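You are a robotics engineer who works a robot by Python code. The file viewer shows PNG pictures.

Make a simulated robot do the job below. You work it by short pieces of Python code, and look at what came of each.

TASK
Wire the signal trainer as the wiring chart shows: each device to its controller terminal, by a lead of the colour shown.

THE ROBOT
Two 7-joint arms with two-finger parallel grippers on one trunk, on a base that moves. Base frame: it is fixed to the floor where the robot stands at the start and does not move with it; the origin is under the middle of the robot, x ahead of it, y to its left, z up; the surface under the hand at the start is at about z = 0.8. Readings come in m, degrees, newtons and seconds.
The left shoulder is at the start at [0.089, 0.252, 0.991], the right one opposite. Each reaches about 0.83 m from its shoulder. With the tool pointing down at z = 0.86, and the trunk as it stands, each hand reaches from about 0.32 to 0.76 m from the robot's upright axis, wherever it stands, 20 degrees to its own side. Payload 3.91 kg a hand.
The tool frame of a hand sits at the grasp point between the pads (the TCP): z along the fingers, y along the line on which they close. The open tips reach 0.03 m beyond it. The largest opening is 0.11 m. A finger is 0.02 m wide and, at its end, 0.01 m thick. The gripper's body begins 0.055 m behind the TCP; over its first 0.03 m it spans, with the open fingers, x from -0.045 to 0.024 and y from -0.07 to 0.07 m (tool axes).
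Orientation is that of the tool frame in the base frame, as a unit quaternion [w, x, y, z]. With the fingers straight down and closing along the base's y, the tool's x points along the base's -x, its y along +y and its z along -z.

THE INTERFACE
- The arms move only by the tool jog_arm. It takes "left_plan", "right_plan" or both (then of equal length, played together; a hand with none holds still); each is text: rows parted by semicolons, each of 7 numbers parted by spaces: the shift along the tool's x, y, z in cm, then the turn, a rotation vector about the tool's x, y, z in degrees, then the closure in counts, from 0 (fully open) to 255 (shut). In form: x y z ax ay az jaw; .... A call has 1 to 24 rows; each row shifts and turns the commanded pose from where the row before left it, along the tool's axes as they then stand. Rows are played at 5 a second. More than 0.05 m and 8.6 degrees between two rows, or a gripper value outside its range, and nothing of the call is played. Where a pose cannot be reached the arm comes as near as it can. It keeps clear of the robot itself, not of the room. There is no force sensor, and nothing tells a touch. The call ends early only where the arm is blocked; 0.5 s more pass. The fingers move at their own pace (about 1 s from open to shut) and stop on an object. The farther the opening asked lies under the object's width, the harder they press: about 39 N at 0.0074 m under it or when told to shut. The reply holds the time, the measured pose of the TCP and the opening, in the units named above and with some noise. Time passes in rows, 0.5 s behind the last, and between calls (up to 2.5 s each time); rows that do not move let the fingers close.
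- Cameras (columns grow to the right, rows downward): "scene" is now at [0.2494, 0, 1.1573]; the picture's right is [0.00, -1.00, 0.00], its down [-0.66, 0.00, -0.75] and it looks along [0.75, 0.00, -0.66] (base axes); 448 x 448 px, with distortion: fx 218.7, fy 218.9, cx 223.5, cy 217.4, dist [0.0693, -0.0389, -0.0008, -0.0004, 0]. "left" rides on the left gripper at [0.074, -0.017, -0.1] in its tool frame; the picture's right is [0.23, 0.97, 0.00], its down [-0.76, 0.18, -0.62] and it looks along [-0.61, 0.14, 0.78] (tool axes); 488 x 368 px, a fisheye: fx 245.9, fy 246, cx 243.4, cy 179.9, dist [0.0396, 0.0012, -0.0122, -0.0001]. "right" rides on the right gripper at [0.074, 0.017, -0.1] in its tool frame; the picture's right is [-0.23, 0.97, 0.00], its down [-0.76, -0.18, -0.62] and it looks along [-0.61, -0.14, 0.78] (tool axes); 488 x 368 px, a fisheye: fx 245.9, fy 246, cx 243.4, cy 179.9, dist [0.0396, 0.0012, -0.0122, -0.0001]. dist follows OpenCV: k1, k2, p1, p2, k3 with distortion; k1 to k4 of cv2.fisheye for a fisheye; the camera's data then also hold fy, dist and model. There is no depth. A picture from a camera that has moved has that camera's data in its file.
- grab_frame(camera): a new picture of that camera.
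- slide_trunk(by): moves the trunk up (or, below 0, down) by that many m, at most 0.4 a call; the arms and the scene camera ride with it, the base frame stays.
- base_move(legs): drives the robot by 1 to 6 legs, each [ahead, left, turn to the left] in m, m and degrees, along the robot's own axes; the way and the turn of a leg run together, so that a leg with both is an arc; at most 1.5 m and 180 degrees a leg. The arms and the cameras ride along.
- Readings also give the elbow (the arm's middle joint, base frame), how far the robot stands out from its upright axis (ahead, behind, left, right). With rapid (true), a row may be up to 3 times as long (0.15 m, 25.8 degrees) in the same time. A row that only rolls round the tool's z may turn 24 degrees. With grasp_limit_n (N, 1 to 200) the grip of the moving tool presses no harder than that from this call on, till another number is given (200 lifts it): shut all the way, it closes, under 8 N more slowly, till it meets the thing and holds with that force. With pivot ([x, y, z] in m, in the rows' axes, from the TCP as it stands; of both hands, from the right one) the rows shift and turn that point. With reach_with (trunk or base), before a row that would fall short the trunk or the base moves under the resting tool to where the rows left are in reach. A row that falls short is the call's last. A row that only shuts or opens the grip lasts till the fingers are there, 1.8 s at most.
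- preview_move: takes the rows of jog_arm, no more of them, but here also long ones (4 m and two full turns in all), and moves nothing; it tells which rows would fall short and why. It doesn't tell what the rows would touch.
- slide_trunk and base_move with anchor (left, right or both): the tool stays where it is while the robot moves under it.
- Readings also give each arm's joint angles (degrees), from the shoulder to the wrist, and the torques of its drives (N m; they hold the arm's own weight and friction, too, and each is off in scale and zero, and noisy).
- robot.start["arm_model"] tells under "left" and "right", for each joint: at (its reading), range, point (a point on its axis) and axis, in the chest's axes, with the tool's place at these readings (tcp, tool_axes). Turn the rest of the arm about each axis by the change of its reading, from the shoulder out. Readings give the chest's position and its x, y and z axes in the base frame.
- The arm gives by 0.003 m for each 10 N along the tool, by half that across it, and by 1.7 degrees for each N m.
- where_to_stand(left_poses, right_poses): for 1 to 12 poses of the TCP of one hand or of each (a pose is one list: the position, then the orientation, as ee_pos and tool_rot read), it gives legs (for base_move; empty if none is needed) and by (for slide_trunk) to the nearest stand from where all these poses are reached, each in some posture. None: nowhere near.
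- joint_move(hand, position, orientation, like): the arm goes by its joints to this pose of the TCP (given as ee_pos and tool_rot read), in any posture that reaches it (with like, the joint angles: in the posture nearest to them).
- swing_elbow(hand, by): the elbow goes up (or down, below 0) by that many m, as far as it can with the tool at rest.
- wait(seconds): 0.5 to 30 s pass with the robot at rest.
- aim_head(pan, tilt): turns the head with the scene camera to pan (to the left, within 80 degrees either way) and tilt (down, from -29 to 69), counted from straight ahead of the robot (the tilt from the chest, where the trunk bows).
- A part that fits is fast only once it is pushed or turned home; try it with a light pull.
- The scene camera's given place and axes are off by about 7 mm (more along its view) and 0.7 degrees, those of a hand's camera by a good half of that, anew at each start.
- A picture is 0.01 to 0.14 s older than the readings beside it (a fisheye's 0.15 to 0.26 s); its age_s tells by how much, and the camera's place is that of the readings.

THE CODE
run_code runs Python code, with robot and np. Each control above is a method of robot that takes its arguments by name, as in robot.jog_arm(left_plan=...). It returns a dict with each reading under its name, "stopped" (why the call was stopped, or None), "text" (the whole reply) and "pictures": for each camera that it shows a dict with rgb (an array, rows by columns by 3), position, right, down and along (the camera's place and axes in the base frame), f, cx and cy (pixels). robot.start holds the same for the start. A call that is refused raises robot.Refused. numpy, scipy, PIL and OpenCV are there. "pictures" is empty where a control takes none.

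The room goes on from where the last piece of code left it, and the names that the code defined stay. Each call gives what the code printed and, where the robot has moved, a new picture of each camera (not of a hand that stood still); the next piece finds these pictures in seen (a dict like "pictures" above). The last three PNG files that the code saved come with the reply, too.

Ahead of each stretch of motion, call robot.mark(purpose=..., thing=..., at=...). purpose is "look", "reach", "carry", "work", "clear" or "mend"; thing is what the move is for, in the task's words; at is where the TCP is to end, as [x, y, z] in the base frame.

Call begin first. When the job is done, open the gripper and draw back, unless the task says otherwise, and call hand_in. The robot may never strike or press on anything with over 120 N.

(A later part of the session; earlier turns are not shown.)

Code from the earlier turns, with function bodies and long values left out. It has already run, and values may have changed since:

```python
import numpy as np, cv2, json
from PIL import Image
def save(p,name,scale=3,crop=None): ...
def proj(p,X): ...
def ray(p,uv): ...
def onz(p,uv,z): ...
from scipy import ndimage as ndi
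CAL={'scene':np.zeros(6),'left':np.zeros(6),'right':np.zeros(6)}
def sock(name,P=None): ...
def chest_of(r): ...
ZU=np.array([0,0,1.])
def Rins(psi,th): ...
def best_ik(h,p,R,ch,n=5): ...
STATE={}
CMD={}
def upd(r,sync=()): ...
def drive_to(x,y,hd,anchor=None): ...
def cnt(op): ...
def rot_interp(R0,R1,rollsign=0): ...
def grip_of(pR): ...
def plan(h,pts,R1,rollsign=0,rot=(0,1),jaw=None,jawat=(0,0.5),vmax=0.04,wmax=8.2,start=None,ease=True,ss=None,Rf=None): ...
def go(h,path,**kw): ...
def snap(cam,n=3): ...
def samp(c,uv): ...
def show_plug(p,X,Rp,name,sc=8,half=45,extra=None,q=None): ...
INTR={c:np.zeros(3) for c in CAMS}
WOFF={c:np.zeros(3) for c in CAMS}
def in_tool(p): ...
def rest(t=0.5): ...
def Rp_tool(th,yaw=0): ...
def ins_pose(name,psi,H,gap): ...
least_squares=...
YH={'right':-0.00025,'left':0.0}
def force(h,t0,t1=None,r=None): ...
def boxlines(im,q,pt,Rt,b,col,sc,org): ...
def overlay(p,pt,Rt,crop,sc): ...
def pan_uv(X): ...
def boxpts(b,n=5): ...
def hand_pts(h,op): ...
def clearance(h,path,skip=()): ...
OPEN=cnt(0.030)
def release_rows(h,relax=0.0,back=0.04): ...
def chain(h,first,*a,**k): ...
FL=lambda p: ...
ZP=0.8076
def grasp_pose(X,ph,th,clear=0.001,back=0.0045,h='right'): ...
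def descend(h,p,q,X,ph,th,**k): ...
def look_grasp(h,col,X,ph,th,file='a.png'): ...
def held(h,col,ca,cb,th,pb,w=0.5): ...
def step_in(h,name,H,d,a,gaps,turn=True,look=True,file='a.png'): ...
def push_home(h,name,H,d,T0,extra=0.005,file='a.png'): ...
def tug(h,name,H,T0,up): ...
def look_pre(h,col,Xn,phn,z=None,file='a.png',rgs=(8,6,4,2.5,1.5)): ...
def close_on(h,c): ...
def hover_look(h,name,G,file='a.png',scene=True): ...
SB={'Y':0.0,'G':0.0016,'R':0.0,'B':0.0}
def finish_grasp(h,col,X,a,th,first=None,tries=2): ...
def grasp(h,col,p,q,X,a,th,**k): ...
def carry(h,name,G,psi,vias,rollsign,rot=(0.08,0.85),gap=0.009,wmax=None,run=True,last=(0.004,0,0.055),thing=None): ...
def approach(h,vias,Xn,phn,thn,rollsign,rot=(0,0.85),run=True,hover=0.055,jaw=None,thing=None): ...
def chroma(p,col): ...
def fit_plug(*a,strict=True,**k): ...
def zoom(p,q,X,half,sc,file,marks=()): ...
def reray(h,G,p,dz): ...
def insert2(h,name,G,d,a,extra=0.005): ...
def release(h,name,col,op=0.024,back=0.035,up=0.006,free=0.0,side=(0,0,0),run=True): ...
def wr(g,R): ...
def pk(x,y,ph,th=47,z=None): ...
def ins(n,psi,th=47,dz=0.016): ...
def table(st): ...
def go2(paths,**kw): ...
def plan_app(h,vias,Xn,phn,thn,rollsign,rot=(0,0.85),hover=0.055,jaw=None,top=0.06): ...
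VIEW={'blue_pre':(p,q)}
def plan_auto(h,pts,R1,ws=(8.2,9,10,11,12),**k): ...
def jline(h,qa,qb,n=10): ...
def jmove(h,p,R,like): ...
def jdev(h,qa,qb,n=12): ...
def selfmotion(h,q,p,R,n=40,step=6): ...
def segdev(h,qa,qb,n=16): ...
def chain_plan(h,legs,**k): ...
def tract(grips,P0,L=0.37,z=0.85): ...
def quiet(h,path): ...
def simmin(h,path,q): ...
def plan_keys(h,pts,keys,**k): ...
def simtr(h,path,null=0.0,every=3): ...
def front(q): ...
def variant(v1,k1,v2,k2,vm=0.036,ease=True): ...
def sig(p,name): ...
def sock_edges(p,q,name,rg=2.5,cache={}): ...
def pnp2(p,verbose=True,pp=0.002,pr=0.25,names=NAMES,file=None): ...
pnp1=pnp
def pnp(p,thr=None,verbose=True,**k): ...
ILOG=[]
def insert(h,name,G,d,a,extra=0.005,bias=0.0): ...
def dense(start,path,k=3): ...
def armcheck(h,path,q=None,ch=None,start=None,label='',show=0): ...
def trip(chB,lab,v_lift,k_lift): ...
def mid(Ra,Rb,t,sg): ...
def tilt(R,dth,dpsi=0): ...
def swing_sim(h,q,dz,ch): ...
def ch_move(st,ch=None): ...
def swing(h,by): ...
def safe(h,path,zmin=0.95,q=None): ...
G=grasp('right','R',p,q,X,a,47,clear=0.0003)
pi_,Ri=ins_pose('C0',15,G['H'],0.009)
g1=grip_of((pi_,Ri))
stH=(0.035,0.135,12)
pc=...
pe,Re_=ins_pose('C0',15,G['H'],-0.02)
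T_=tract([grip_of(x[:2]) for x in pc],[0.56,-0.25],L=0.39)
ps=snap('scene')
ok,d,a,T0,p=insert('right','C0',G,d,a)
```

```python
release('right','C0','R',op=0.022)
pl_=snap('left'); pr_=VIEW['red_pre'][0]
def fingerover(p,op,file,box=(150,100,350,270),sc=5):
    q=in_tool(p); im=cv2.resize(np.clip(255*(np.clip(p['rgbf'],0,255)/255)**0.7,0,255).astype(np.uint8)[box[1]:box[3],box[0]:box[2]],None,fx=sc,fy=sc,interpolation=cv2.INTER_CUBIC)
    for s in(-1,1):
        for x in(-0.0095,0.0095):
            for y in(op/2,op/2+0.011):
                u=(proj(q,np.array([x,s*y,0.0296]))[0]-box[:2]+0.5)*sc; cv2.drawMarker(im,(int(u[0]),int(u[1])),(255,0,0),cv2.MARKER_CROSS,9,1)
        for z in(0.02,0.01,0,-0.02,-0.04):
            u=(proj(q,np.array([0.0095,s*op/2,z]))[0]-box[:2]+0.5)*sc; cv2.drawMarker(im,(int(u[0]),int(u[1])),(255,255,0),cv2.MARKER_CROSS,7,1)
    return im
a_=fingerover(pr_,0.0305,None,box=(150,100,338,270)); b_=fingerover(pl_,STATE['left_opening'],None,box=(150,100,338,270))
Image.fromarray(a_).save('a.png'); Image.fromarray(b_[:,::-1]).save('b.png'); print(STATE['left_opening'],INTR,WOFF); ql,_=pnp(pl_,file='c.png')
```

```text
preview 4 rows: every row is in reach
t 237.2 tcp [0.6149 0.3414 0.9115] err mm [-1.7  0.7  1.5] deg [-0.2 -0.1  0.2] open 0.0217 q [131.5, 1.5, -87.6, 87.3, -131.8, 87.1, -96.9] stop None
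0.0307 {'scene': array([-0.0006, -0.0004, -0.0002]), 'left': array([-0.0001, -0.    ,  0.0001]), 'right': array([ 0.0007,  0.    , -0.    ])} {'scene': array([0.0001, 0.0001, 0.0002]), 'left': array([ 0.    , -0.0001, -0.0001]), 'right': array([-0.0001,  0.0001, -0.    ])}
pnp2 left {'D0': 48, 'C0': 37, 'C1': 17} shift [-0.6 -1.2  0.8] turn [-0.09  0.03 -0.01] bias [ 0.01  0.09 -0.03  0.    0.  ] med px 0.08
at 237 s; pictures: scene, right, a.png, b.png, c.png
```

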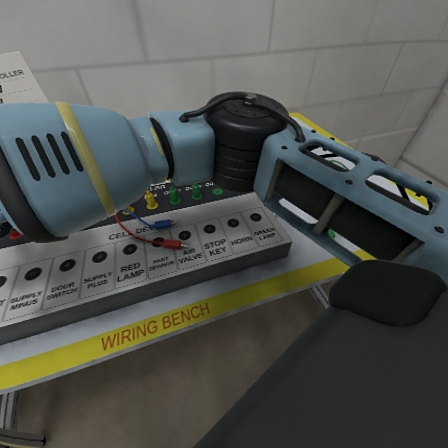

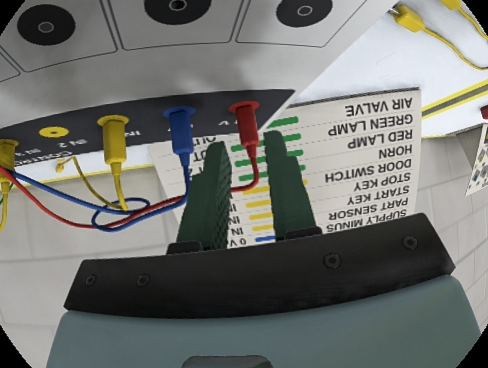

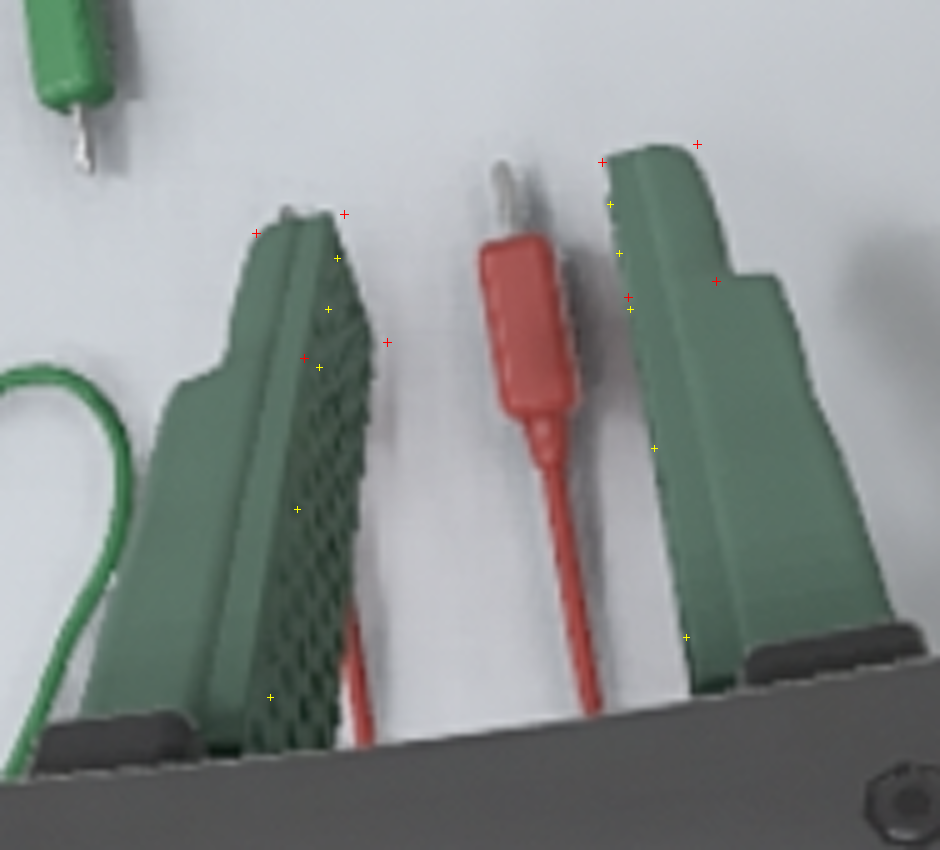

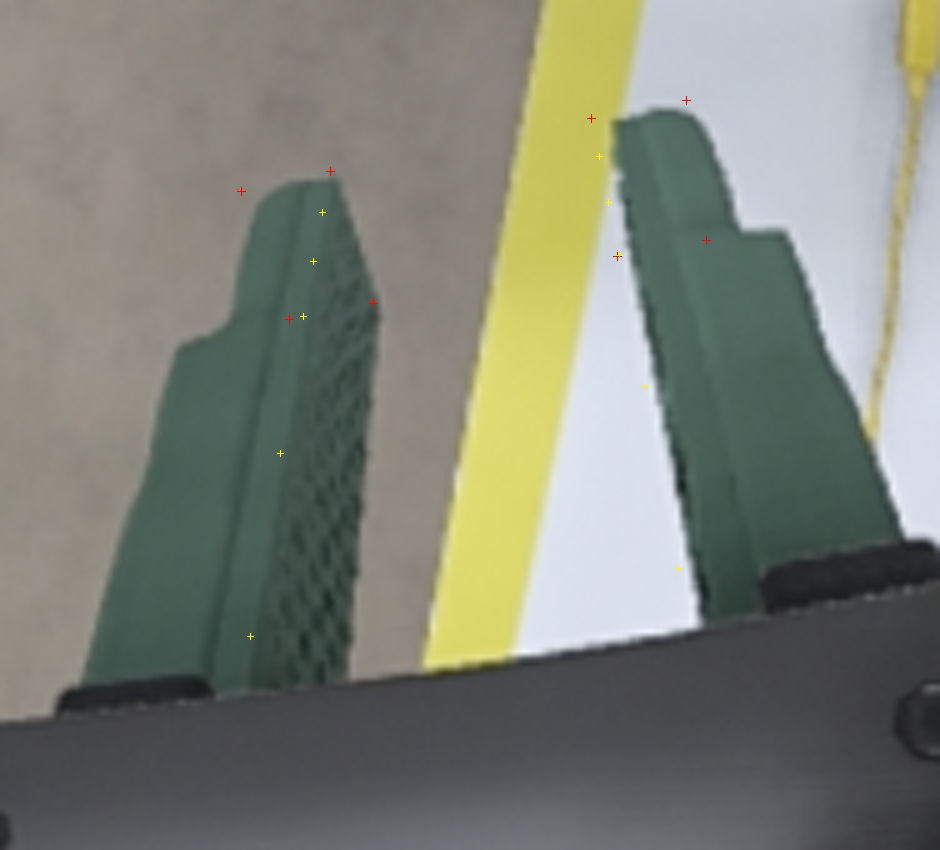

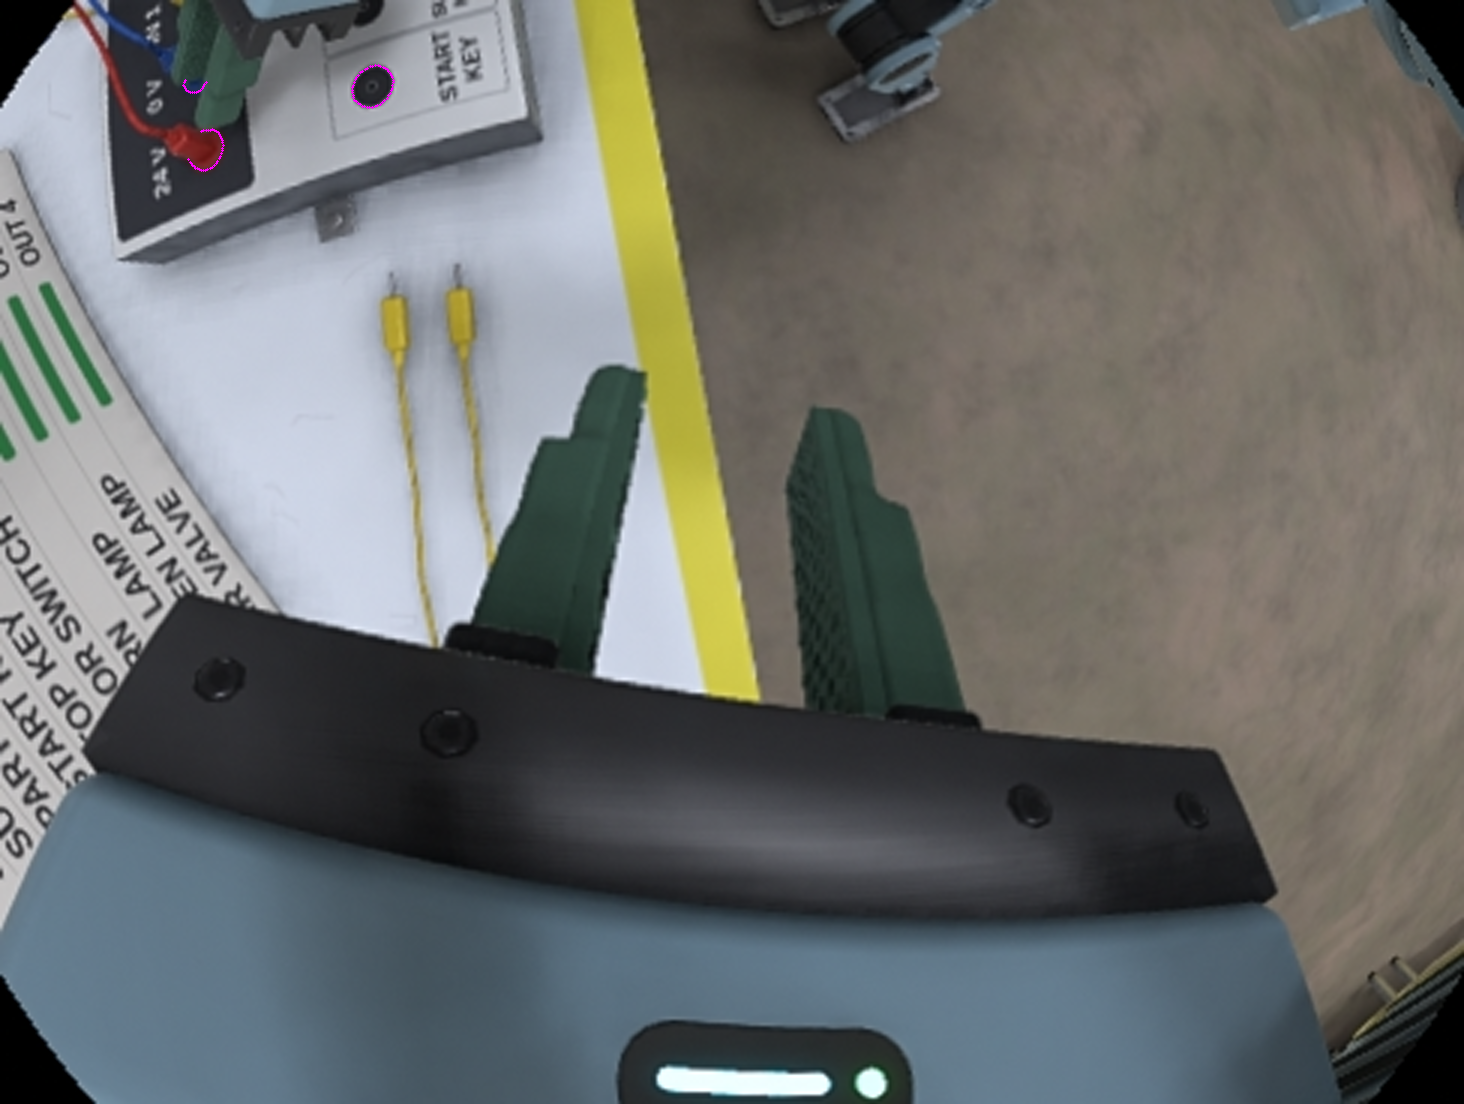

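```python
qr_=in_tool(pr_); cr=lambda X,Y:np.array([X/5-0.5+150,Y/5-0.5+100]); cl=lambda X,Y:np.array([(940-X)/5-0.5+150,Y/5-0.5+100])
def cent(p,uv,r=7):
    g=p['rgbf'].mean(2); yy,xx=np.mgrid[:g.shape[0],:g.shape[1]]; u=np.array(uv,float)
    for k in range(4):
        rr=np.hypot(xx-u[0],yy-u[1]); bg=np.median(g[(rr>r+2)&(rr<r+5)]); w=np.clip(bg-g,0,bg*0.4)*(rr<r+2); u=np.array([(w*xx).sum(),(w*yy).sum()])/w.sum()
    return u
FT=[(cr(330,213),cl(336,179),0,0.009),(cr(606,157),cl(612,122),0,0.009),(cr(778,277),cl(788,233),0,0.009),(cr(734,275),cl(742,231),0,0.009),(cr(178,385),cl(177,350),0,0.009),(cr(372,335),cl(379,305),0,-0.009),(cr(917,625),cl(933,543),0,0.012),(cr(192,714),cl(210,677),0,0.012)]
for ur,ul,r_ in (((182,560),(793,539),5),((286,560),(685,537),6),((665,521),(299,488),8),((821,485),(145,452),7)):
    FT.append((cent(pr_,np.array(ur)/2-0.25,r_),cent(pl_,np.array(ul)/2-0.25,r_),0,0.026))
X3=[]
for ur,ul,ax,val in FT:
    r_=ray(qr_,ur[None])[0]; Xp=qr_['position']+r_*(val-qr_['position'][ax])/r_[ax]; X3.append(Xp*[1,-1,1]); 
X3=np.array(X3); UL=np.array([f[1] for f in FT]); print((X3*1e3).round(1)); c_old=CAL['left'].copy()
def fl(x):
    CAL['left']=c_old+x/1e3; return np.r_[((proj(in_tool(pl_),X3)-UL)/np.array([0.4]*6+[1.2]*2+[0.6]*4)[:,None]).ravel(),x[:3]/3,x[3:]/np.radians(0.2)/1e3]
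print('before',(fl(np.zeros(6))[:24].reshape(-1,2)).round(1).tolist()); s=least_squares(fl,np.zeros(6),loss='soft_l1'); print(s.x.round(2),(fl(s.x)[:24].reshape(-1,2)).round(1).tolist())
for nm in ('L0','L1','L6','La'):
    v=globals()[nm]
    if 'rgbf' not in v: v['rgbf']=v['rgb'].astype(np.float32)
    pnp1(v)
pnp(pl_);
```

```text
[[  9.   17.4  31.7]
 [  9.  -15.8  31.7]
 [  9.  -29.7   1.6]
 [  9.  -25.7   3.3]
 [  9.   31.    2.4]
 [ -9.   17.2  31.1]
 [ 12.  -30.4 -44.5]
 [ 12.   20.  -42.7]
 [ 26.   43.8 -65.2]
 [ 26.   24.  -65.5]
 [ 26.  -24.4 -65.9]
 [ 26.  -44.3 -66.4]]
before [[9.7, -4.1], [8.9, -4.3], [10.2, -4.6], [9.4, -4.2], [7.4, -6.6], [10.1, -4.5], [3.3, 1.6], [6.4, -4.3], [11.8, -6.8], [13.9, -5.1], [8.5, -5.4], [1.8, -2.4]]
[ 1.14 -1.07 -0.94 -1.09  7.91 -6.04] [[0.4, 0.8], [0.5, 0.1], [1.1, 0.2], [0.2, 0.5], [-3.7, -0.9], [0.7, -0.3], [-0.3, 3.3], [1.3, -2.2], [-1.0, -1.1], [0.4, 0.3], [-0.2, -1.1], [-3.4, 1.5]]
pnp left ['D2', 'D3', 'D4', 'D5', 'D6', 'D7', 'D9', 'C0', 'C1', 'C2', 'C3', 'C4', 'C5', 'C6', 'C7', 'C8'] shift [ 2.1 -0.9 -0.9] turn [-0.15 -0.06 -0.59] rms px 0.04
pnp left ['D0', 'D1', 'D3', 'D4', 'D5', 'D6', 'D7', 'D8', 'C0', 'C3', 'C4', 'C5', 'C6', 'C7', 'C8'] shift [ 1.1 -0.1  0.6] turn [-0.17 -0.01 -0.53] rms px 0.03
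pnp left ['D0', 'D1', 'D3', 'D4', 'D5', 'D6', 'D7', 'D8', 'C0', 'C3', 'C4', 'C5', 'C6', 'C7', 'C8'] shift [ 1.  -0.2  0.6] turn [-0.17 -0.03 -0.52] rms px 0.03
pnp left ['D0', 'D1', 'D3', 'D4', 'D5', 'D6', 'D7', 'C0', 'C3', 'C4'] shift [-0.4 -2.   1.2] turn [-0.06 -0.14 -0.46] rms px 0.03
pnp2 left {'D0': 48, 'C0': 37, 'C1': 16} shift [ 0.8 -1.5  0.8] turn [-0.11 -0.23 -0.38] bias [0.01 0.1  0.   0.   0.  ] med px 0.09
at 237 s; pictures: none, as the robot has not moved
```

```python
def fl(x):
    CAL['left']=c_old+x/1e3; return np.r_[((proj(in_tool(pl_),X3)-UL)/np.array([0.3]*4+[1,0.3]+[3]*2+[1.5]*4)[:,None]).ravel(),x[:3]/3,x[3:]/np.radians(0.08)/1e3]
s=least_squares(fl,np.zeros(6),loss='soft_l1'); fl(s.x); print(s.x.round(2),(proj(in_tool(pl_),X3)-UL).round(1).tolist())
for nm in ('L0','L1','La'): pnp1(globals()[nm])
ql,_=pnp(pl_); print(onz(ql,np.array([[395/3,322/3],[460/3,313/3]]),ZP+0.004))
Y1=[]
for u in ([395/3,322/3],[460/3,313/3]):
    w=onz(ql,np.array([u]),ZP+0.004)[0]; X,a,e,ed=fit_plug([pl_],'Y',w[0],w[1],-105,z=ZP,qs=[ql],strict=False); print(X,a,e,len(ed[0][0])); Y1.append((X,a))
YH['left']=0.00025
```

```text
[ 1.99 -0.81 -0.86  0.03  1.2  -0.59] [[0.1, -0.0], [0.0, 0.0], [0.2, 0.2], [-0.2, 0.3], [-1.5, -0.9], [0.5, -0.4], [-1.0, 3.8], [1.2, -3.2], [-0.5, -1.5], [-0.4, -0.6], [-1.8, -1.2], [-3.0, 0.7]]
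pnp left ['D2', 'D3', 'D4', 'D5', 'D6', 'D7', 'D9', 'C0', 'C1', 'C2', 'C3', 'C4', 'C5', 'C6', 'C7', 'C8'] shift [ 2.1 -1.7 -1. ] turn [-0.04 -0.09 -0.12] rms px 0.04
pnp left ['D0', 'D1', 'D3', 'D4', 'D5', 'D6', 'D7', 'D8', 'C0', 'C3', 'C4', 'C5', 'C6', 'C7', 'C8'] shift [ 1.5 -0.8  0.4] turn [-0.07 -0.   -0.06] rms px 0.03
pnp left ['D0', 'D1', 'D3', 'D4', 'D5', 'D6', 'D7', 'C0', 'C3', 'C4'] shift [-0.1 -2.4  0.9] turn [ 0.02 -0.14 -0.  ] rms px 0.04
pnp2 left {'D0': 48, 'C0': 37, 'C1': 17} shift [ 1.  -1.1  0.3] turn [-0.05 -0.09 -0.02] bias [ 0.02  0.08 -0.03  0.    0.  ] med px 0.06
[[0.6    0.481  0.8116]
 [0.5638 0.4898 0.8116]]
[0.6022 0.4807 0.8076] -103.63243200725543 0.26366424001229183 55
[0.5656 0.4903 0.8076] -104.1384156046629 0.23897984276182624 55
at 237 s; pictures: none, as the robot has not moved
```

```python
R0_=CMD['right'][1]; XG1=np.array([0.443,-0.190,ZP]); pg,Rg=grasp_pose(XG1,165,47); g=grip_of((pg,Rg)); ch=chest_of(STATE); qn=np.array(STATE['right_joint angles'])
print(round(rot_interp(R0_,Rg,0)[1]))
for dz in (0,0.06,0.12):
  q0_=swing_sim('right',qn,dz,ch)
  for km in (Rins(60,45),Rins(75,30),Rins(20,30)):
    pa=plan_keys('right',[[0.61,0.32,0.99],[0.55,0.08,1.02],[0.47,-0.15,0.97],g+[0,0,0.055]],[(0.1,R0_),(0.45,km),(0.92,Rg)],jaw=OPEN,vmax=0.045,wmax=9)
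    armcheck('right',pa+[(pg,Rg,0)],q=q0_,label='dz %.2f'%dz)
for s_ in range(6):
    (ok_,mg),q_,P=best_ik('right',pg,Rg,ch,6); print(ok_,round(mg),q_.round(),P[3].round(2))
```

```text
42
dz 0.00 right rows 25 err 0.029 max q2 80.0 min elbow z 1.01 margins [13 25 26 23 33  0 18] end [ 150   79 -121  106  -53  108 -124]
dz 0.00 right rows 25 err 0.024 max q2 79.0 min elbow z 1.02 margins [ 6 25 20 37 33  0  2] end [ 156   79 -127  106  -52  107 -125]
dz 0.00 right rows 20 err 0.027 max q2 79.0 min elbow z 1.01 margins [11 25 24 29 33  0 48] end [ 152   79 -123  106  -53  107 -124]
dz 0.06 right rows 25 err 0.022 max q2 79.0 min elbow z 1.02 margins [ 8 24 21 23 44  0 16] end [ 155   79 -126  106  -53  107 -125]
dz 0.06 right rows 25 err 0.021 max q2 79.0 min elbow z 1.02 margins [ 4 24 18 37 44  0  0] end [ 157   78 -129  106  -52  106 -125]
dz 0.06 right rows 20 err 0.023 max q2 79.0 min elbow z 1.02 margins [ 8 24 22 29 44  0 47] end [ 154   79 -125  106  -53  107 -125]
dz 0.12 right rows 25 err 0.012 max q2 78.0 min elbow z 1.03 margins [ 0 20 13 23 56  0 13] end [ 161   78 -134  106  -52  105 -126]
dz 0.12 right rows 25 err 0.019 max q2 78.0 min elbow z 1.02 margins [ 3 20 16 37 56  0  0] end [ 159   78 -131  106  -52  106 -126]
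dz 0.12 right rows 20 err 0.014 max q2 78.0 min elbow z 1.02 margins [ 0 20 15 29 56  0 46] end [ 160   78 -132  106  -52  106 -126]
True 2 [ 118.   81.  -85.  106.  -56.  113. -120.] [ 0.32 -0.39  0.98]
True 2 [ 119.   81.  -85.  106.  -56.  113. -120.] [ 0.32 -0.39  0.98]
True 2 [ 118.   81.  -85.  106.  -56.  113. -120.] [ 0.32 -0.39  0.98]
True 3 [ 122.   81.  -88.  106.  -56.  112. -121.] [ 0.32 -0.39  0.98]
True 2 [ 118.   81.  -84.  106.  -56.  113. -120.] [ 0.32 -0.39  0.98]
True 2 [ 118.   81.  -84.  106.  -56.  113. -120.] [ 0.32 -0.39  0.98]
at 237 s; pictures: none, as the robot has not moved
```

```python
Rpk=Rins(25,8); pa=plan_keys('right',[[0.61,0.32,0.99],[0.55,0.1,1.01],[0.47,-0.12,0.98]],[(0.12,R0_),(0.5,Rins(45,35)),(1.0,Rpk)],jaw=OPEN,vmax=0.045)
clearance('right',pa)
if safe('right',pa,0.97):
    robot.mark(purpose='clear',thing='right hand back from 24 V toward the green leads',at=FL(pa[-1][0])); go('right',pa)
    r=robot.aim_head(pan=-12,tilt=46); upd(r); rest()
    ps=snap('scene'); qs_,_=pnp(ps); zoom(ps,qs_,sock('C3')-[0.03,0,0],95,5,'a.png'); save(ps,'s.png',2)
```

```text
clear mm: finger-plug 24@0
check: elbow z 1.027 margin 0.2 end [ 137   74  -58  127  -66  115 -133] every row is in reach
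t 240.5 tcp [ 0.4662 -0.1201  1.0087] err mm [-0.3  1.5  1. ] deg [ 0.1 -0.1  0.1] open 0.0297 q [142.4, 74.1, -63.1, 126.6, -64.8, 114.0, -133.8] stop None
pnp2 scene {'D0': 48, 'D1': 48, 'D2': 48, 'D3': 48, 'D4': 48, 'D5': 39, 'D6': 48, 'D7': 48, 'D8': 48, 'D9': 48, 'C4': 40, 'C5': 37, 'C6': 37, 'C7': 37, 'C8': 48, 'C9': 48} shift [-0.2  0.  -0.4] turn [-0.01 -0.06 -0.01] bias [ 0.04  0.   -0.    0.06  0.02] med px 0.07
at 242 s; pictures: scene, right, a.png, s.png
```

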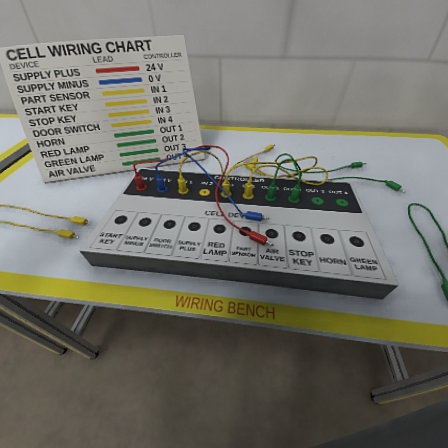

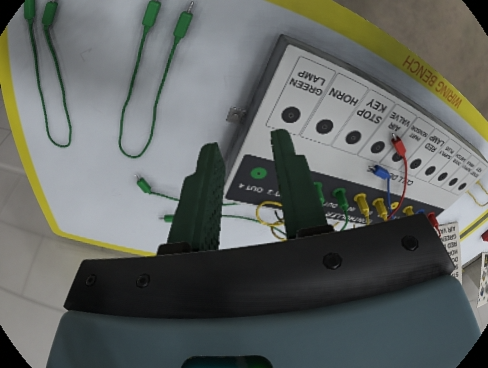

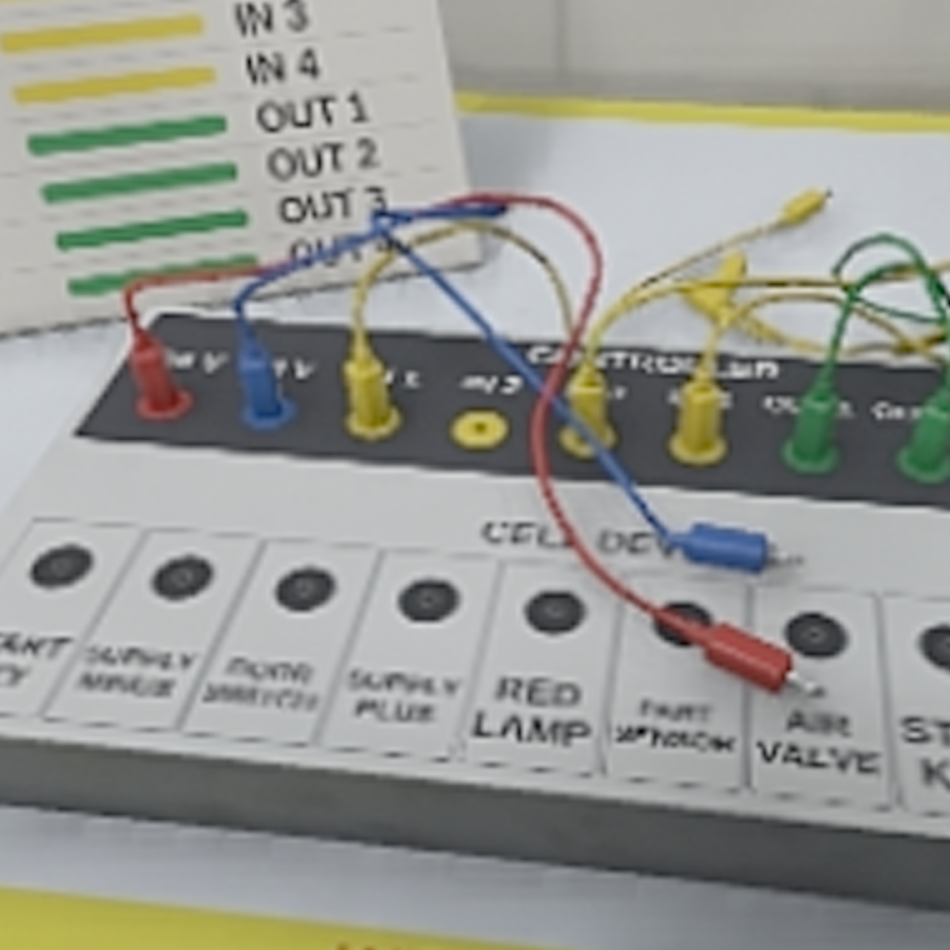

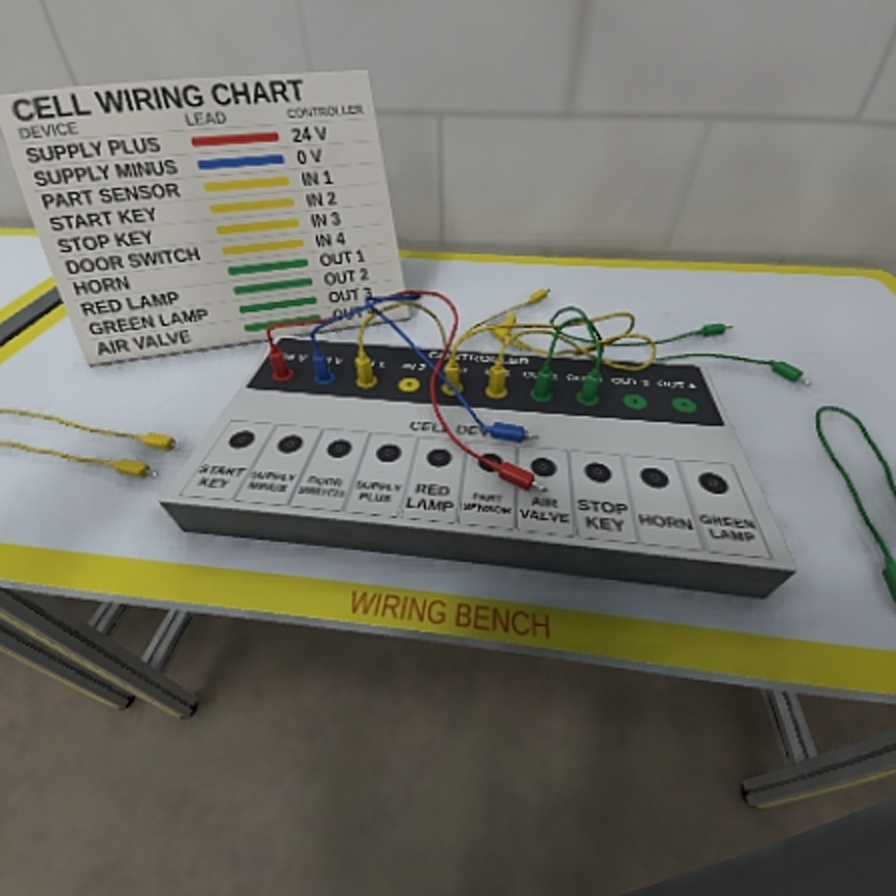

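```python
pr_=snap('right'); qr,_=pnp(pr_); qp,_=pnp(p,verbose=False)
def trace3d(pa_,qa,others,col,uvs,zs=np.arange(0.803,1.06,0.002)):
    out=[]; cs=[(ndi.gaussian_filter(chroma(o,col),0.8),oq) for o,oq in others]
    for uv in uvs:
        r_=ray(qa,np.array([uv],float))[0]; W=qa['position']+r_*((zs-qa['position'][2])/r_[2])[:,None]; sc=np.zeros(len(zs))
        for c,oq in cs:
            u=proj(oq,W); ins_=(u[:,0]>2)&(u[:,0]<c.shape[1]-3)&(u[:,1]>2)&(u[:,1]<c.shape[0]-3); sc+=np.clip(samp(c,u),0,30)*ins_
        k=ndi.gaussian_filter1d(sc,1).argmax(); U=pan_uv(W[k][None])[0]; out.append(W[k]); print('  uv',np.round(uv),'u,v,h mm',(U*1e3).round(),'score',round(sc[k]))
    return np.array(out)
u0=proj(qs_,sock('C3')-[0.03,0,0])[0]; Z=lambda L:[np.array(x)/5-95+u0 for x in L]
print('blue'); Bc=trace3d(ps,qs_,[(p,qp),(pr_,qr)],'B',Z([(400,245),(440,283),(480,322),(520,362),(570,418),(620,478),(660,528)]))
print('red'); Rc3=trace3d(ps,qs_,[(p,qp),(pr_,qr)],'R',Z([(520,200),(580,225),(597,270),(580,335),(545,400),(538,450),(555,520),(600,575),(650,610)]))
```

```text
pnp2 right {'D4': 48, 'D5': 35, 'D6': 48, 'D7': 48, 'D8': 48, 'D9': 48, 'C5': 37, 'C6': 38, 'C7': 19, 'C9': 48} shift [-0.6  1.5  0.9] turn [ 0.05 -0.18  0.06] bias [ 0.03 -0.    0.    0.02 -0.05] med px 0.07
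blue
  uv [188. 155.] u,v,h mm [263. -65. -11.] score 31
  uv [196. 163.] u,v,h mm [285. -79. -47.] score 27
  uv [204. 171.] u,v,h mm [ -79. -188.  177.] score 15
  uv [212. 179.] u,v,h mm [ 103. -160.   35.] score 36
  uv [222. 190.] u,v,h mm [ -65. -204.  143.] score 14
  uv [232. 202.] u,v,h mm [  62. -206.   13.] score 30
  uv [240. 212.] u,v,h mm [  46. -223.    3.] score 30
red
  uv [212. 146.] u,v,h mm [ 227. -140.   39.] score 30
  uv [224. 151.] u,v,h mm [ 303. -159.  -15.] score 30
  uv [228. 160.] u,v,h mm [ 294. -170.  -37.] score 31
  uv [224. 173.] u,v,h mm [  21. -195.  107.] score 30
  uv [217. 186.] u,v,h mm [ 138. -164.  -11.] score 30
  uv [216. 196.] u,v,h mm [ 114. -164.  -21.] score 30
  uv [219. 210.] u,v,h mm [  37. -183.   11.] score 30
  uv [228. 221.] u,v,h mm [ -85. -213.  113.] score 30
  uv [238. 228.] u,v,h mm [  -1. -223.    7.] score 30
at 242 s; pictures: none, as the robot has not moved
```

```python
Xn,phn=Y1[1]; pg,Rg=grasp_pose(Xn,phn,47,h='left'); g=grip_of((pg,Rg))
pa=plan('left',[g+[-0.01,0.005,0.12],g+[0,0,0.055]],Rg,rot=(0,0.85),jaw=OPEN); qb=armcheck('left',pa+[(pg,Rg,OPEN)],show=2); print(quiet('left',pa+[(pg,Rg,OPEN)])); clearance('left',pa+[(pg,Rg,OPEN)])
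H0=(np.array([-0.003,0,0.0275]),Rp_tool(47))
for psi in(-7,-15):
  pi_,Ri=ins_pose('C3',psi,H0,0.009); g1=grip_of((pi_,Ri))
  for sg in(1,-1):
    pc=plan('left',[g+[0,0,0.06],[0.57,0.42,0.97],[0.63,0.27,1.0],g1+[0.012,0,0.08],g1],Ri,start=(pg,Rg),rollsign=sg,rot=(0.08,0.8)); armcheck('left',pc,q=qb,start=(pg,Rg),label='psi %d roll %d'%(psi,rot_interp(Rg,Ri,sg)[1]))
```

```text
1 [0.5  0.53 1.03] [ 164.   42. -114.   65.  143. -110.   81.] [0.24 0.64 1.14]
    3 [0.53 0.51 0.98] [ 156.   39. -114.   62.  147. -102.   83.] [0.27 0.63 1.11]
    5 [0.56 0.49 0.92] [ 148.   38. -114.   60.  151.  -95.   83.] [0.29 0.64 1.07]
    7 [0.57 0.49 0.86] [ 142.   38. -115.   61.  151.  -91.   80.] [0.29 0.64 1.05]
 left rows 9 err 0.0 max q2 44.0 min elbow z 1.02 margins [ 1 61 31 58 13  1 89] end [ 137   38 -116   61  149  -86   76]
every row is in reach
clear mm: finger-table 1@8, body-table 39@8
psi -7 roll 102 left rows 20 err 0.0 max q2 45.0 min elbow z 1.03 margins [ 1 29 25 42 14 27 80] end [ 163    6 -122  102   68  -47   92]
psi -7 roll -257 left rows 37 err 0.467 max q2 41.0 min elbow z 0.77 margins [0 0 0 8 0 0 0] end [ 76 -23 -19 102 162 103 172]
psi -15 roll 110 left rows 20 err 0.0 max q2 45.0 min elbow z 1.03 margins [ 4 34 27 41 14 27 89] end [ 160   11 -120  103   67  -43   83]
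psi -15 roll -249 left rows 36 err 0.498 max q2 42.0 min elbow z 0.77 margins [ 0  0  0 12  0  0  0] end [ 77 -23 -17 104 164 103 172]
at 242 s; pictures: scene
```

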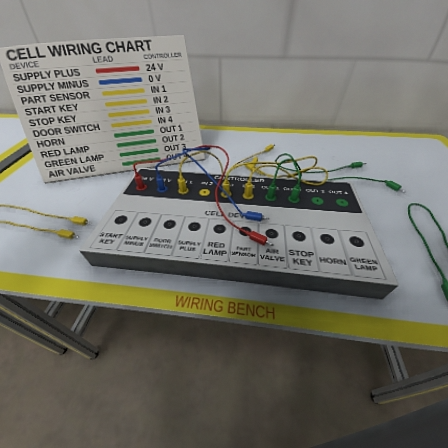

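```python
robot.mark(purpose='reach',thing='yellow lead left of the box',at=FL(pg)); go('left',pa); rest(); p,q,X,a=look_pre('left','Y',Xn,phn)
```

```text
t 244.2 tcp [0.5712 0.508  0.8874] err mm [1.1 1.1 2. ] deg [-0.1 -0.3 -0.2] open 0.0307 q [135.3, 39.3, -103.3, 59.4, 142.6, -93.0, 82.7] stop None
no sockets
pnp2 left {'D0': 23, 'C0': 21} shift [ 0.8 -2.5 -0.4] turn [-0.04 -0.08 -0.06] bias [0.   0.05 0.   0.   0.  ] med px 0.05
plug [0.5653 0.4903 0.8076] -104.8 rms 0.14 n 107 | free z [0.5652 0.49   0.8063] 0.12
at 245 s; pictures: scene, left, a.png
```

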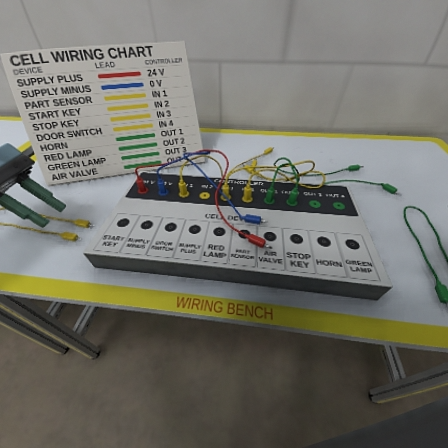

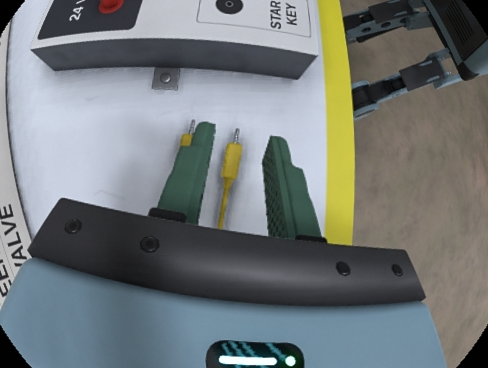

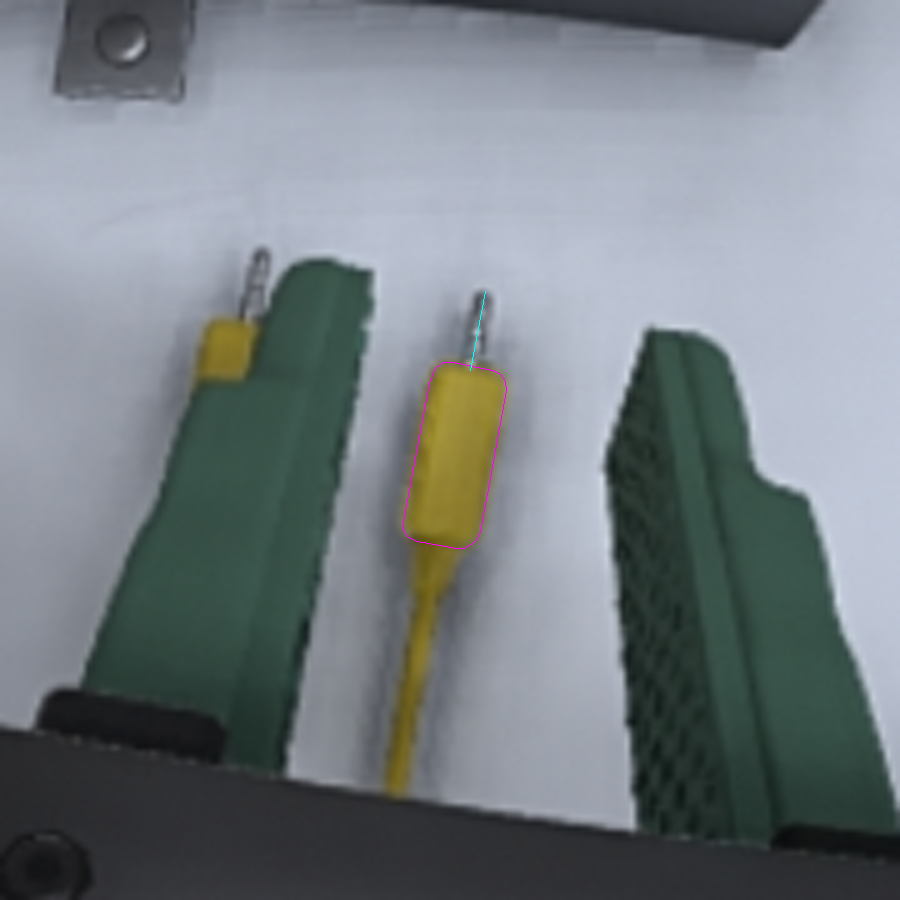

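```python
SBH={'right':dict(SB),'left':{'Y':0.0008,'G':0.001,'R':0.001,'B':0.0008}}; SBH['right'].update(G=0.0009,R=0.0005)
_grasp=grasp
def grasp(h,*a_,**k):
    SB.update(SBH[h]); return _grasp(h,*a_,**k)
G=grasp('left','Y',p,q,X,a,47,clear=0.0008); print(None if G is None else (G['H'][0],G['th']))
if G: show_plug(G['p'],G['H'][0],G['H'][1],'b.png',half=60,sc=7,q=in_tool(G['p']))
```

```text
clear mm: finger-table 1@0, body-table 38@0
t 245.8 tcp [0.5689 0.5075 0.8281] err mm [ 0.1  1.5 -0.1] deg [-0.1  0.  -0.2] open 0.0307 q [129.0, 39.1, -102.6, 58.8, 140.3, -90.0, 79.0] stop None
no sockets
no socket edges
plug in tool (along,across,up mm): by height [ 18.5  -0.2 -21.8] by size [ 18.7  -0.2 -22.2] rms 0.16 0.16 th 46.9 yaw -0.2
finger tip above the support mm 0.5
behind face 5.8, above support -0.1, across -0.2 mm
t 247.1 tcp [0.569  0.5079 0.828 ] err mm [ 0.2  1.9 -0.2] deg [-0.2 -0.3 -0.2] open 0.0117 q [129.0, 39.2, -102.5, 58.8, 140.3, -89.9, 78.8] stop None
no sockets
no socket edges
no sockets
no socket edges
hand rose mm 0.03 opening 0.0117
in hand: along, across, up, yaw [ 0.41 -0.58  0.02  0.1 ] n 95 rms 0.21
(array([-0.001 ,  0.0003,  0.0287]), np.float64(46.85844520919847))
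at 248 s; pictures: scene, left, a.png, b.png
```

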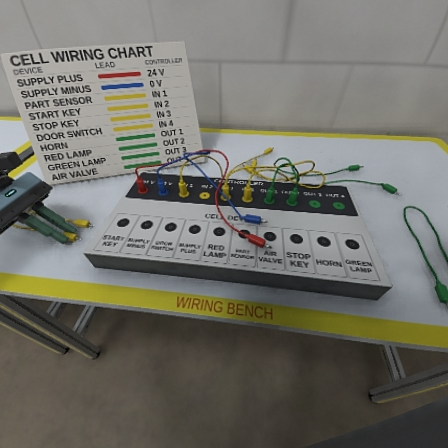

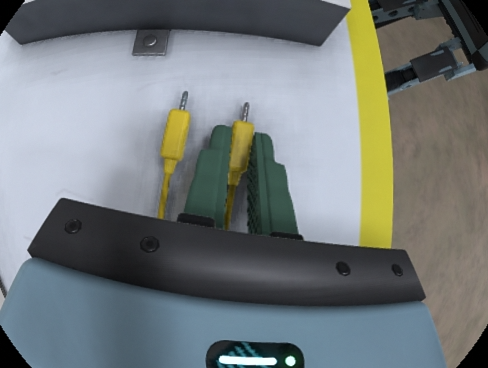

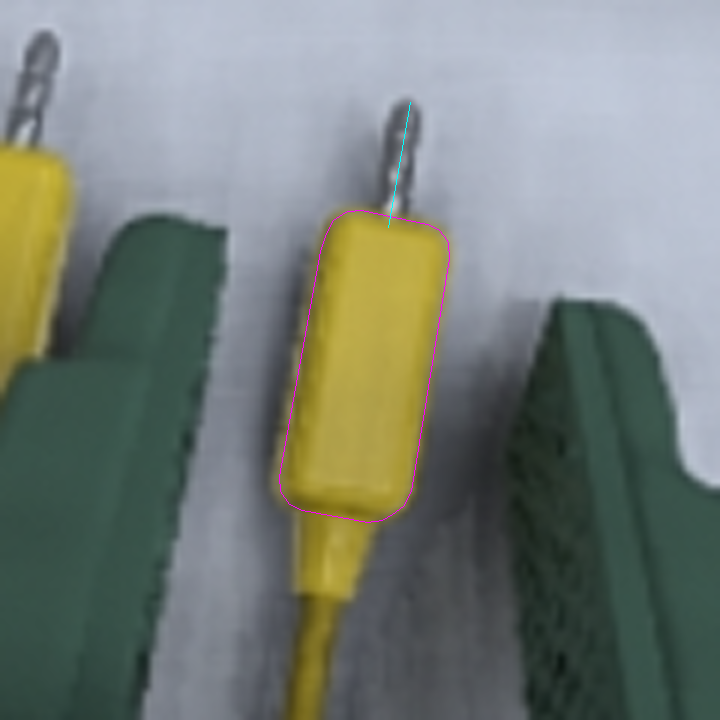

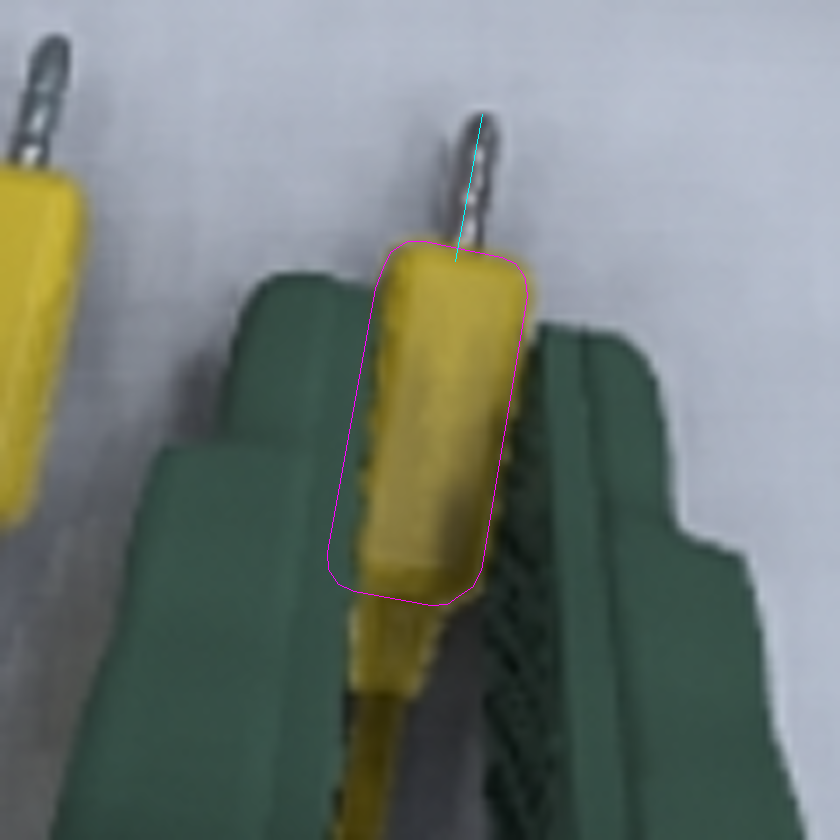

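```python
YH['left']=0.0005; G['H'][0][1]=YH['left']; G['c0'][1]=YH['left']
g0=grip_of(CMD['left']); pi_,Ri=ins_pose('C3',-9,G['H'],0.009); g1=grip_of((pi_,Ri))
pc=plan('left',[g0+[0,0,0.06],[0.565,0.42,0.97],[0.62,0.29,1.015],g1+[0.01,0.01,0.105],g1+[0.01,0,0.08]],Ri,rollsign=1,rot=(0.08,0.85)); clearance('left',pc)
if safe('left',pc+[(pi_,Ri,255)],0.97):
    robot.mark(purpose='carry',thing='yellow plug to IN 2',at=FL(pi_)); go('left',pc); rest(); d,a,p=hover_look('left','C3',G); save(p,'l.png',2); ps=snap('scene'); save(ps,'s.png',2)
```

```text
clear mm: finger-table 18@0
check: elbow z 1.009 margin 11.7 end [ 149   12 -109  102   61  -57   83] every row is in reach
t 251.9 tcp [0.6353 0.2175 0.9887] err mm [2.  0.3 1.5] deg [-0.1 -0.2  0.1] open 0.0117 q [148.6, 13.7, -96.0, 95.1, 68.7, -65.8, 69.1] stop None
in hand: along, across, up, yaw [ 0.32 -0.29  0.02  0.03] n 95 rms 0.28
slip since grasp mm -0.08
no sockets
pnp2 left {'C0': 37, 'C1': 35, 'C2': 13} shift [ 1.1 -1.5  0.3] turn [ 0.   -0.03 -0.11] bias [-0.    0.22  0.24  0.06  0.  ] med px 0.06
C3 tip offset mm: ahead 12.7 left 1.3 up 91.2  lean deg: ahead 0.1 left -0.0
at 252 s; pictures: scene, left, a.png, l.png, s.png
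```

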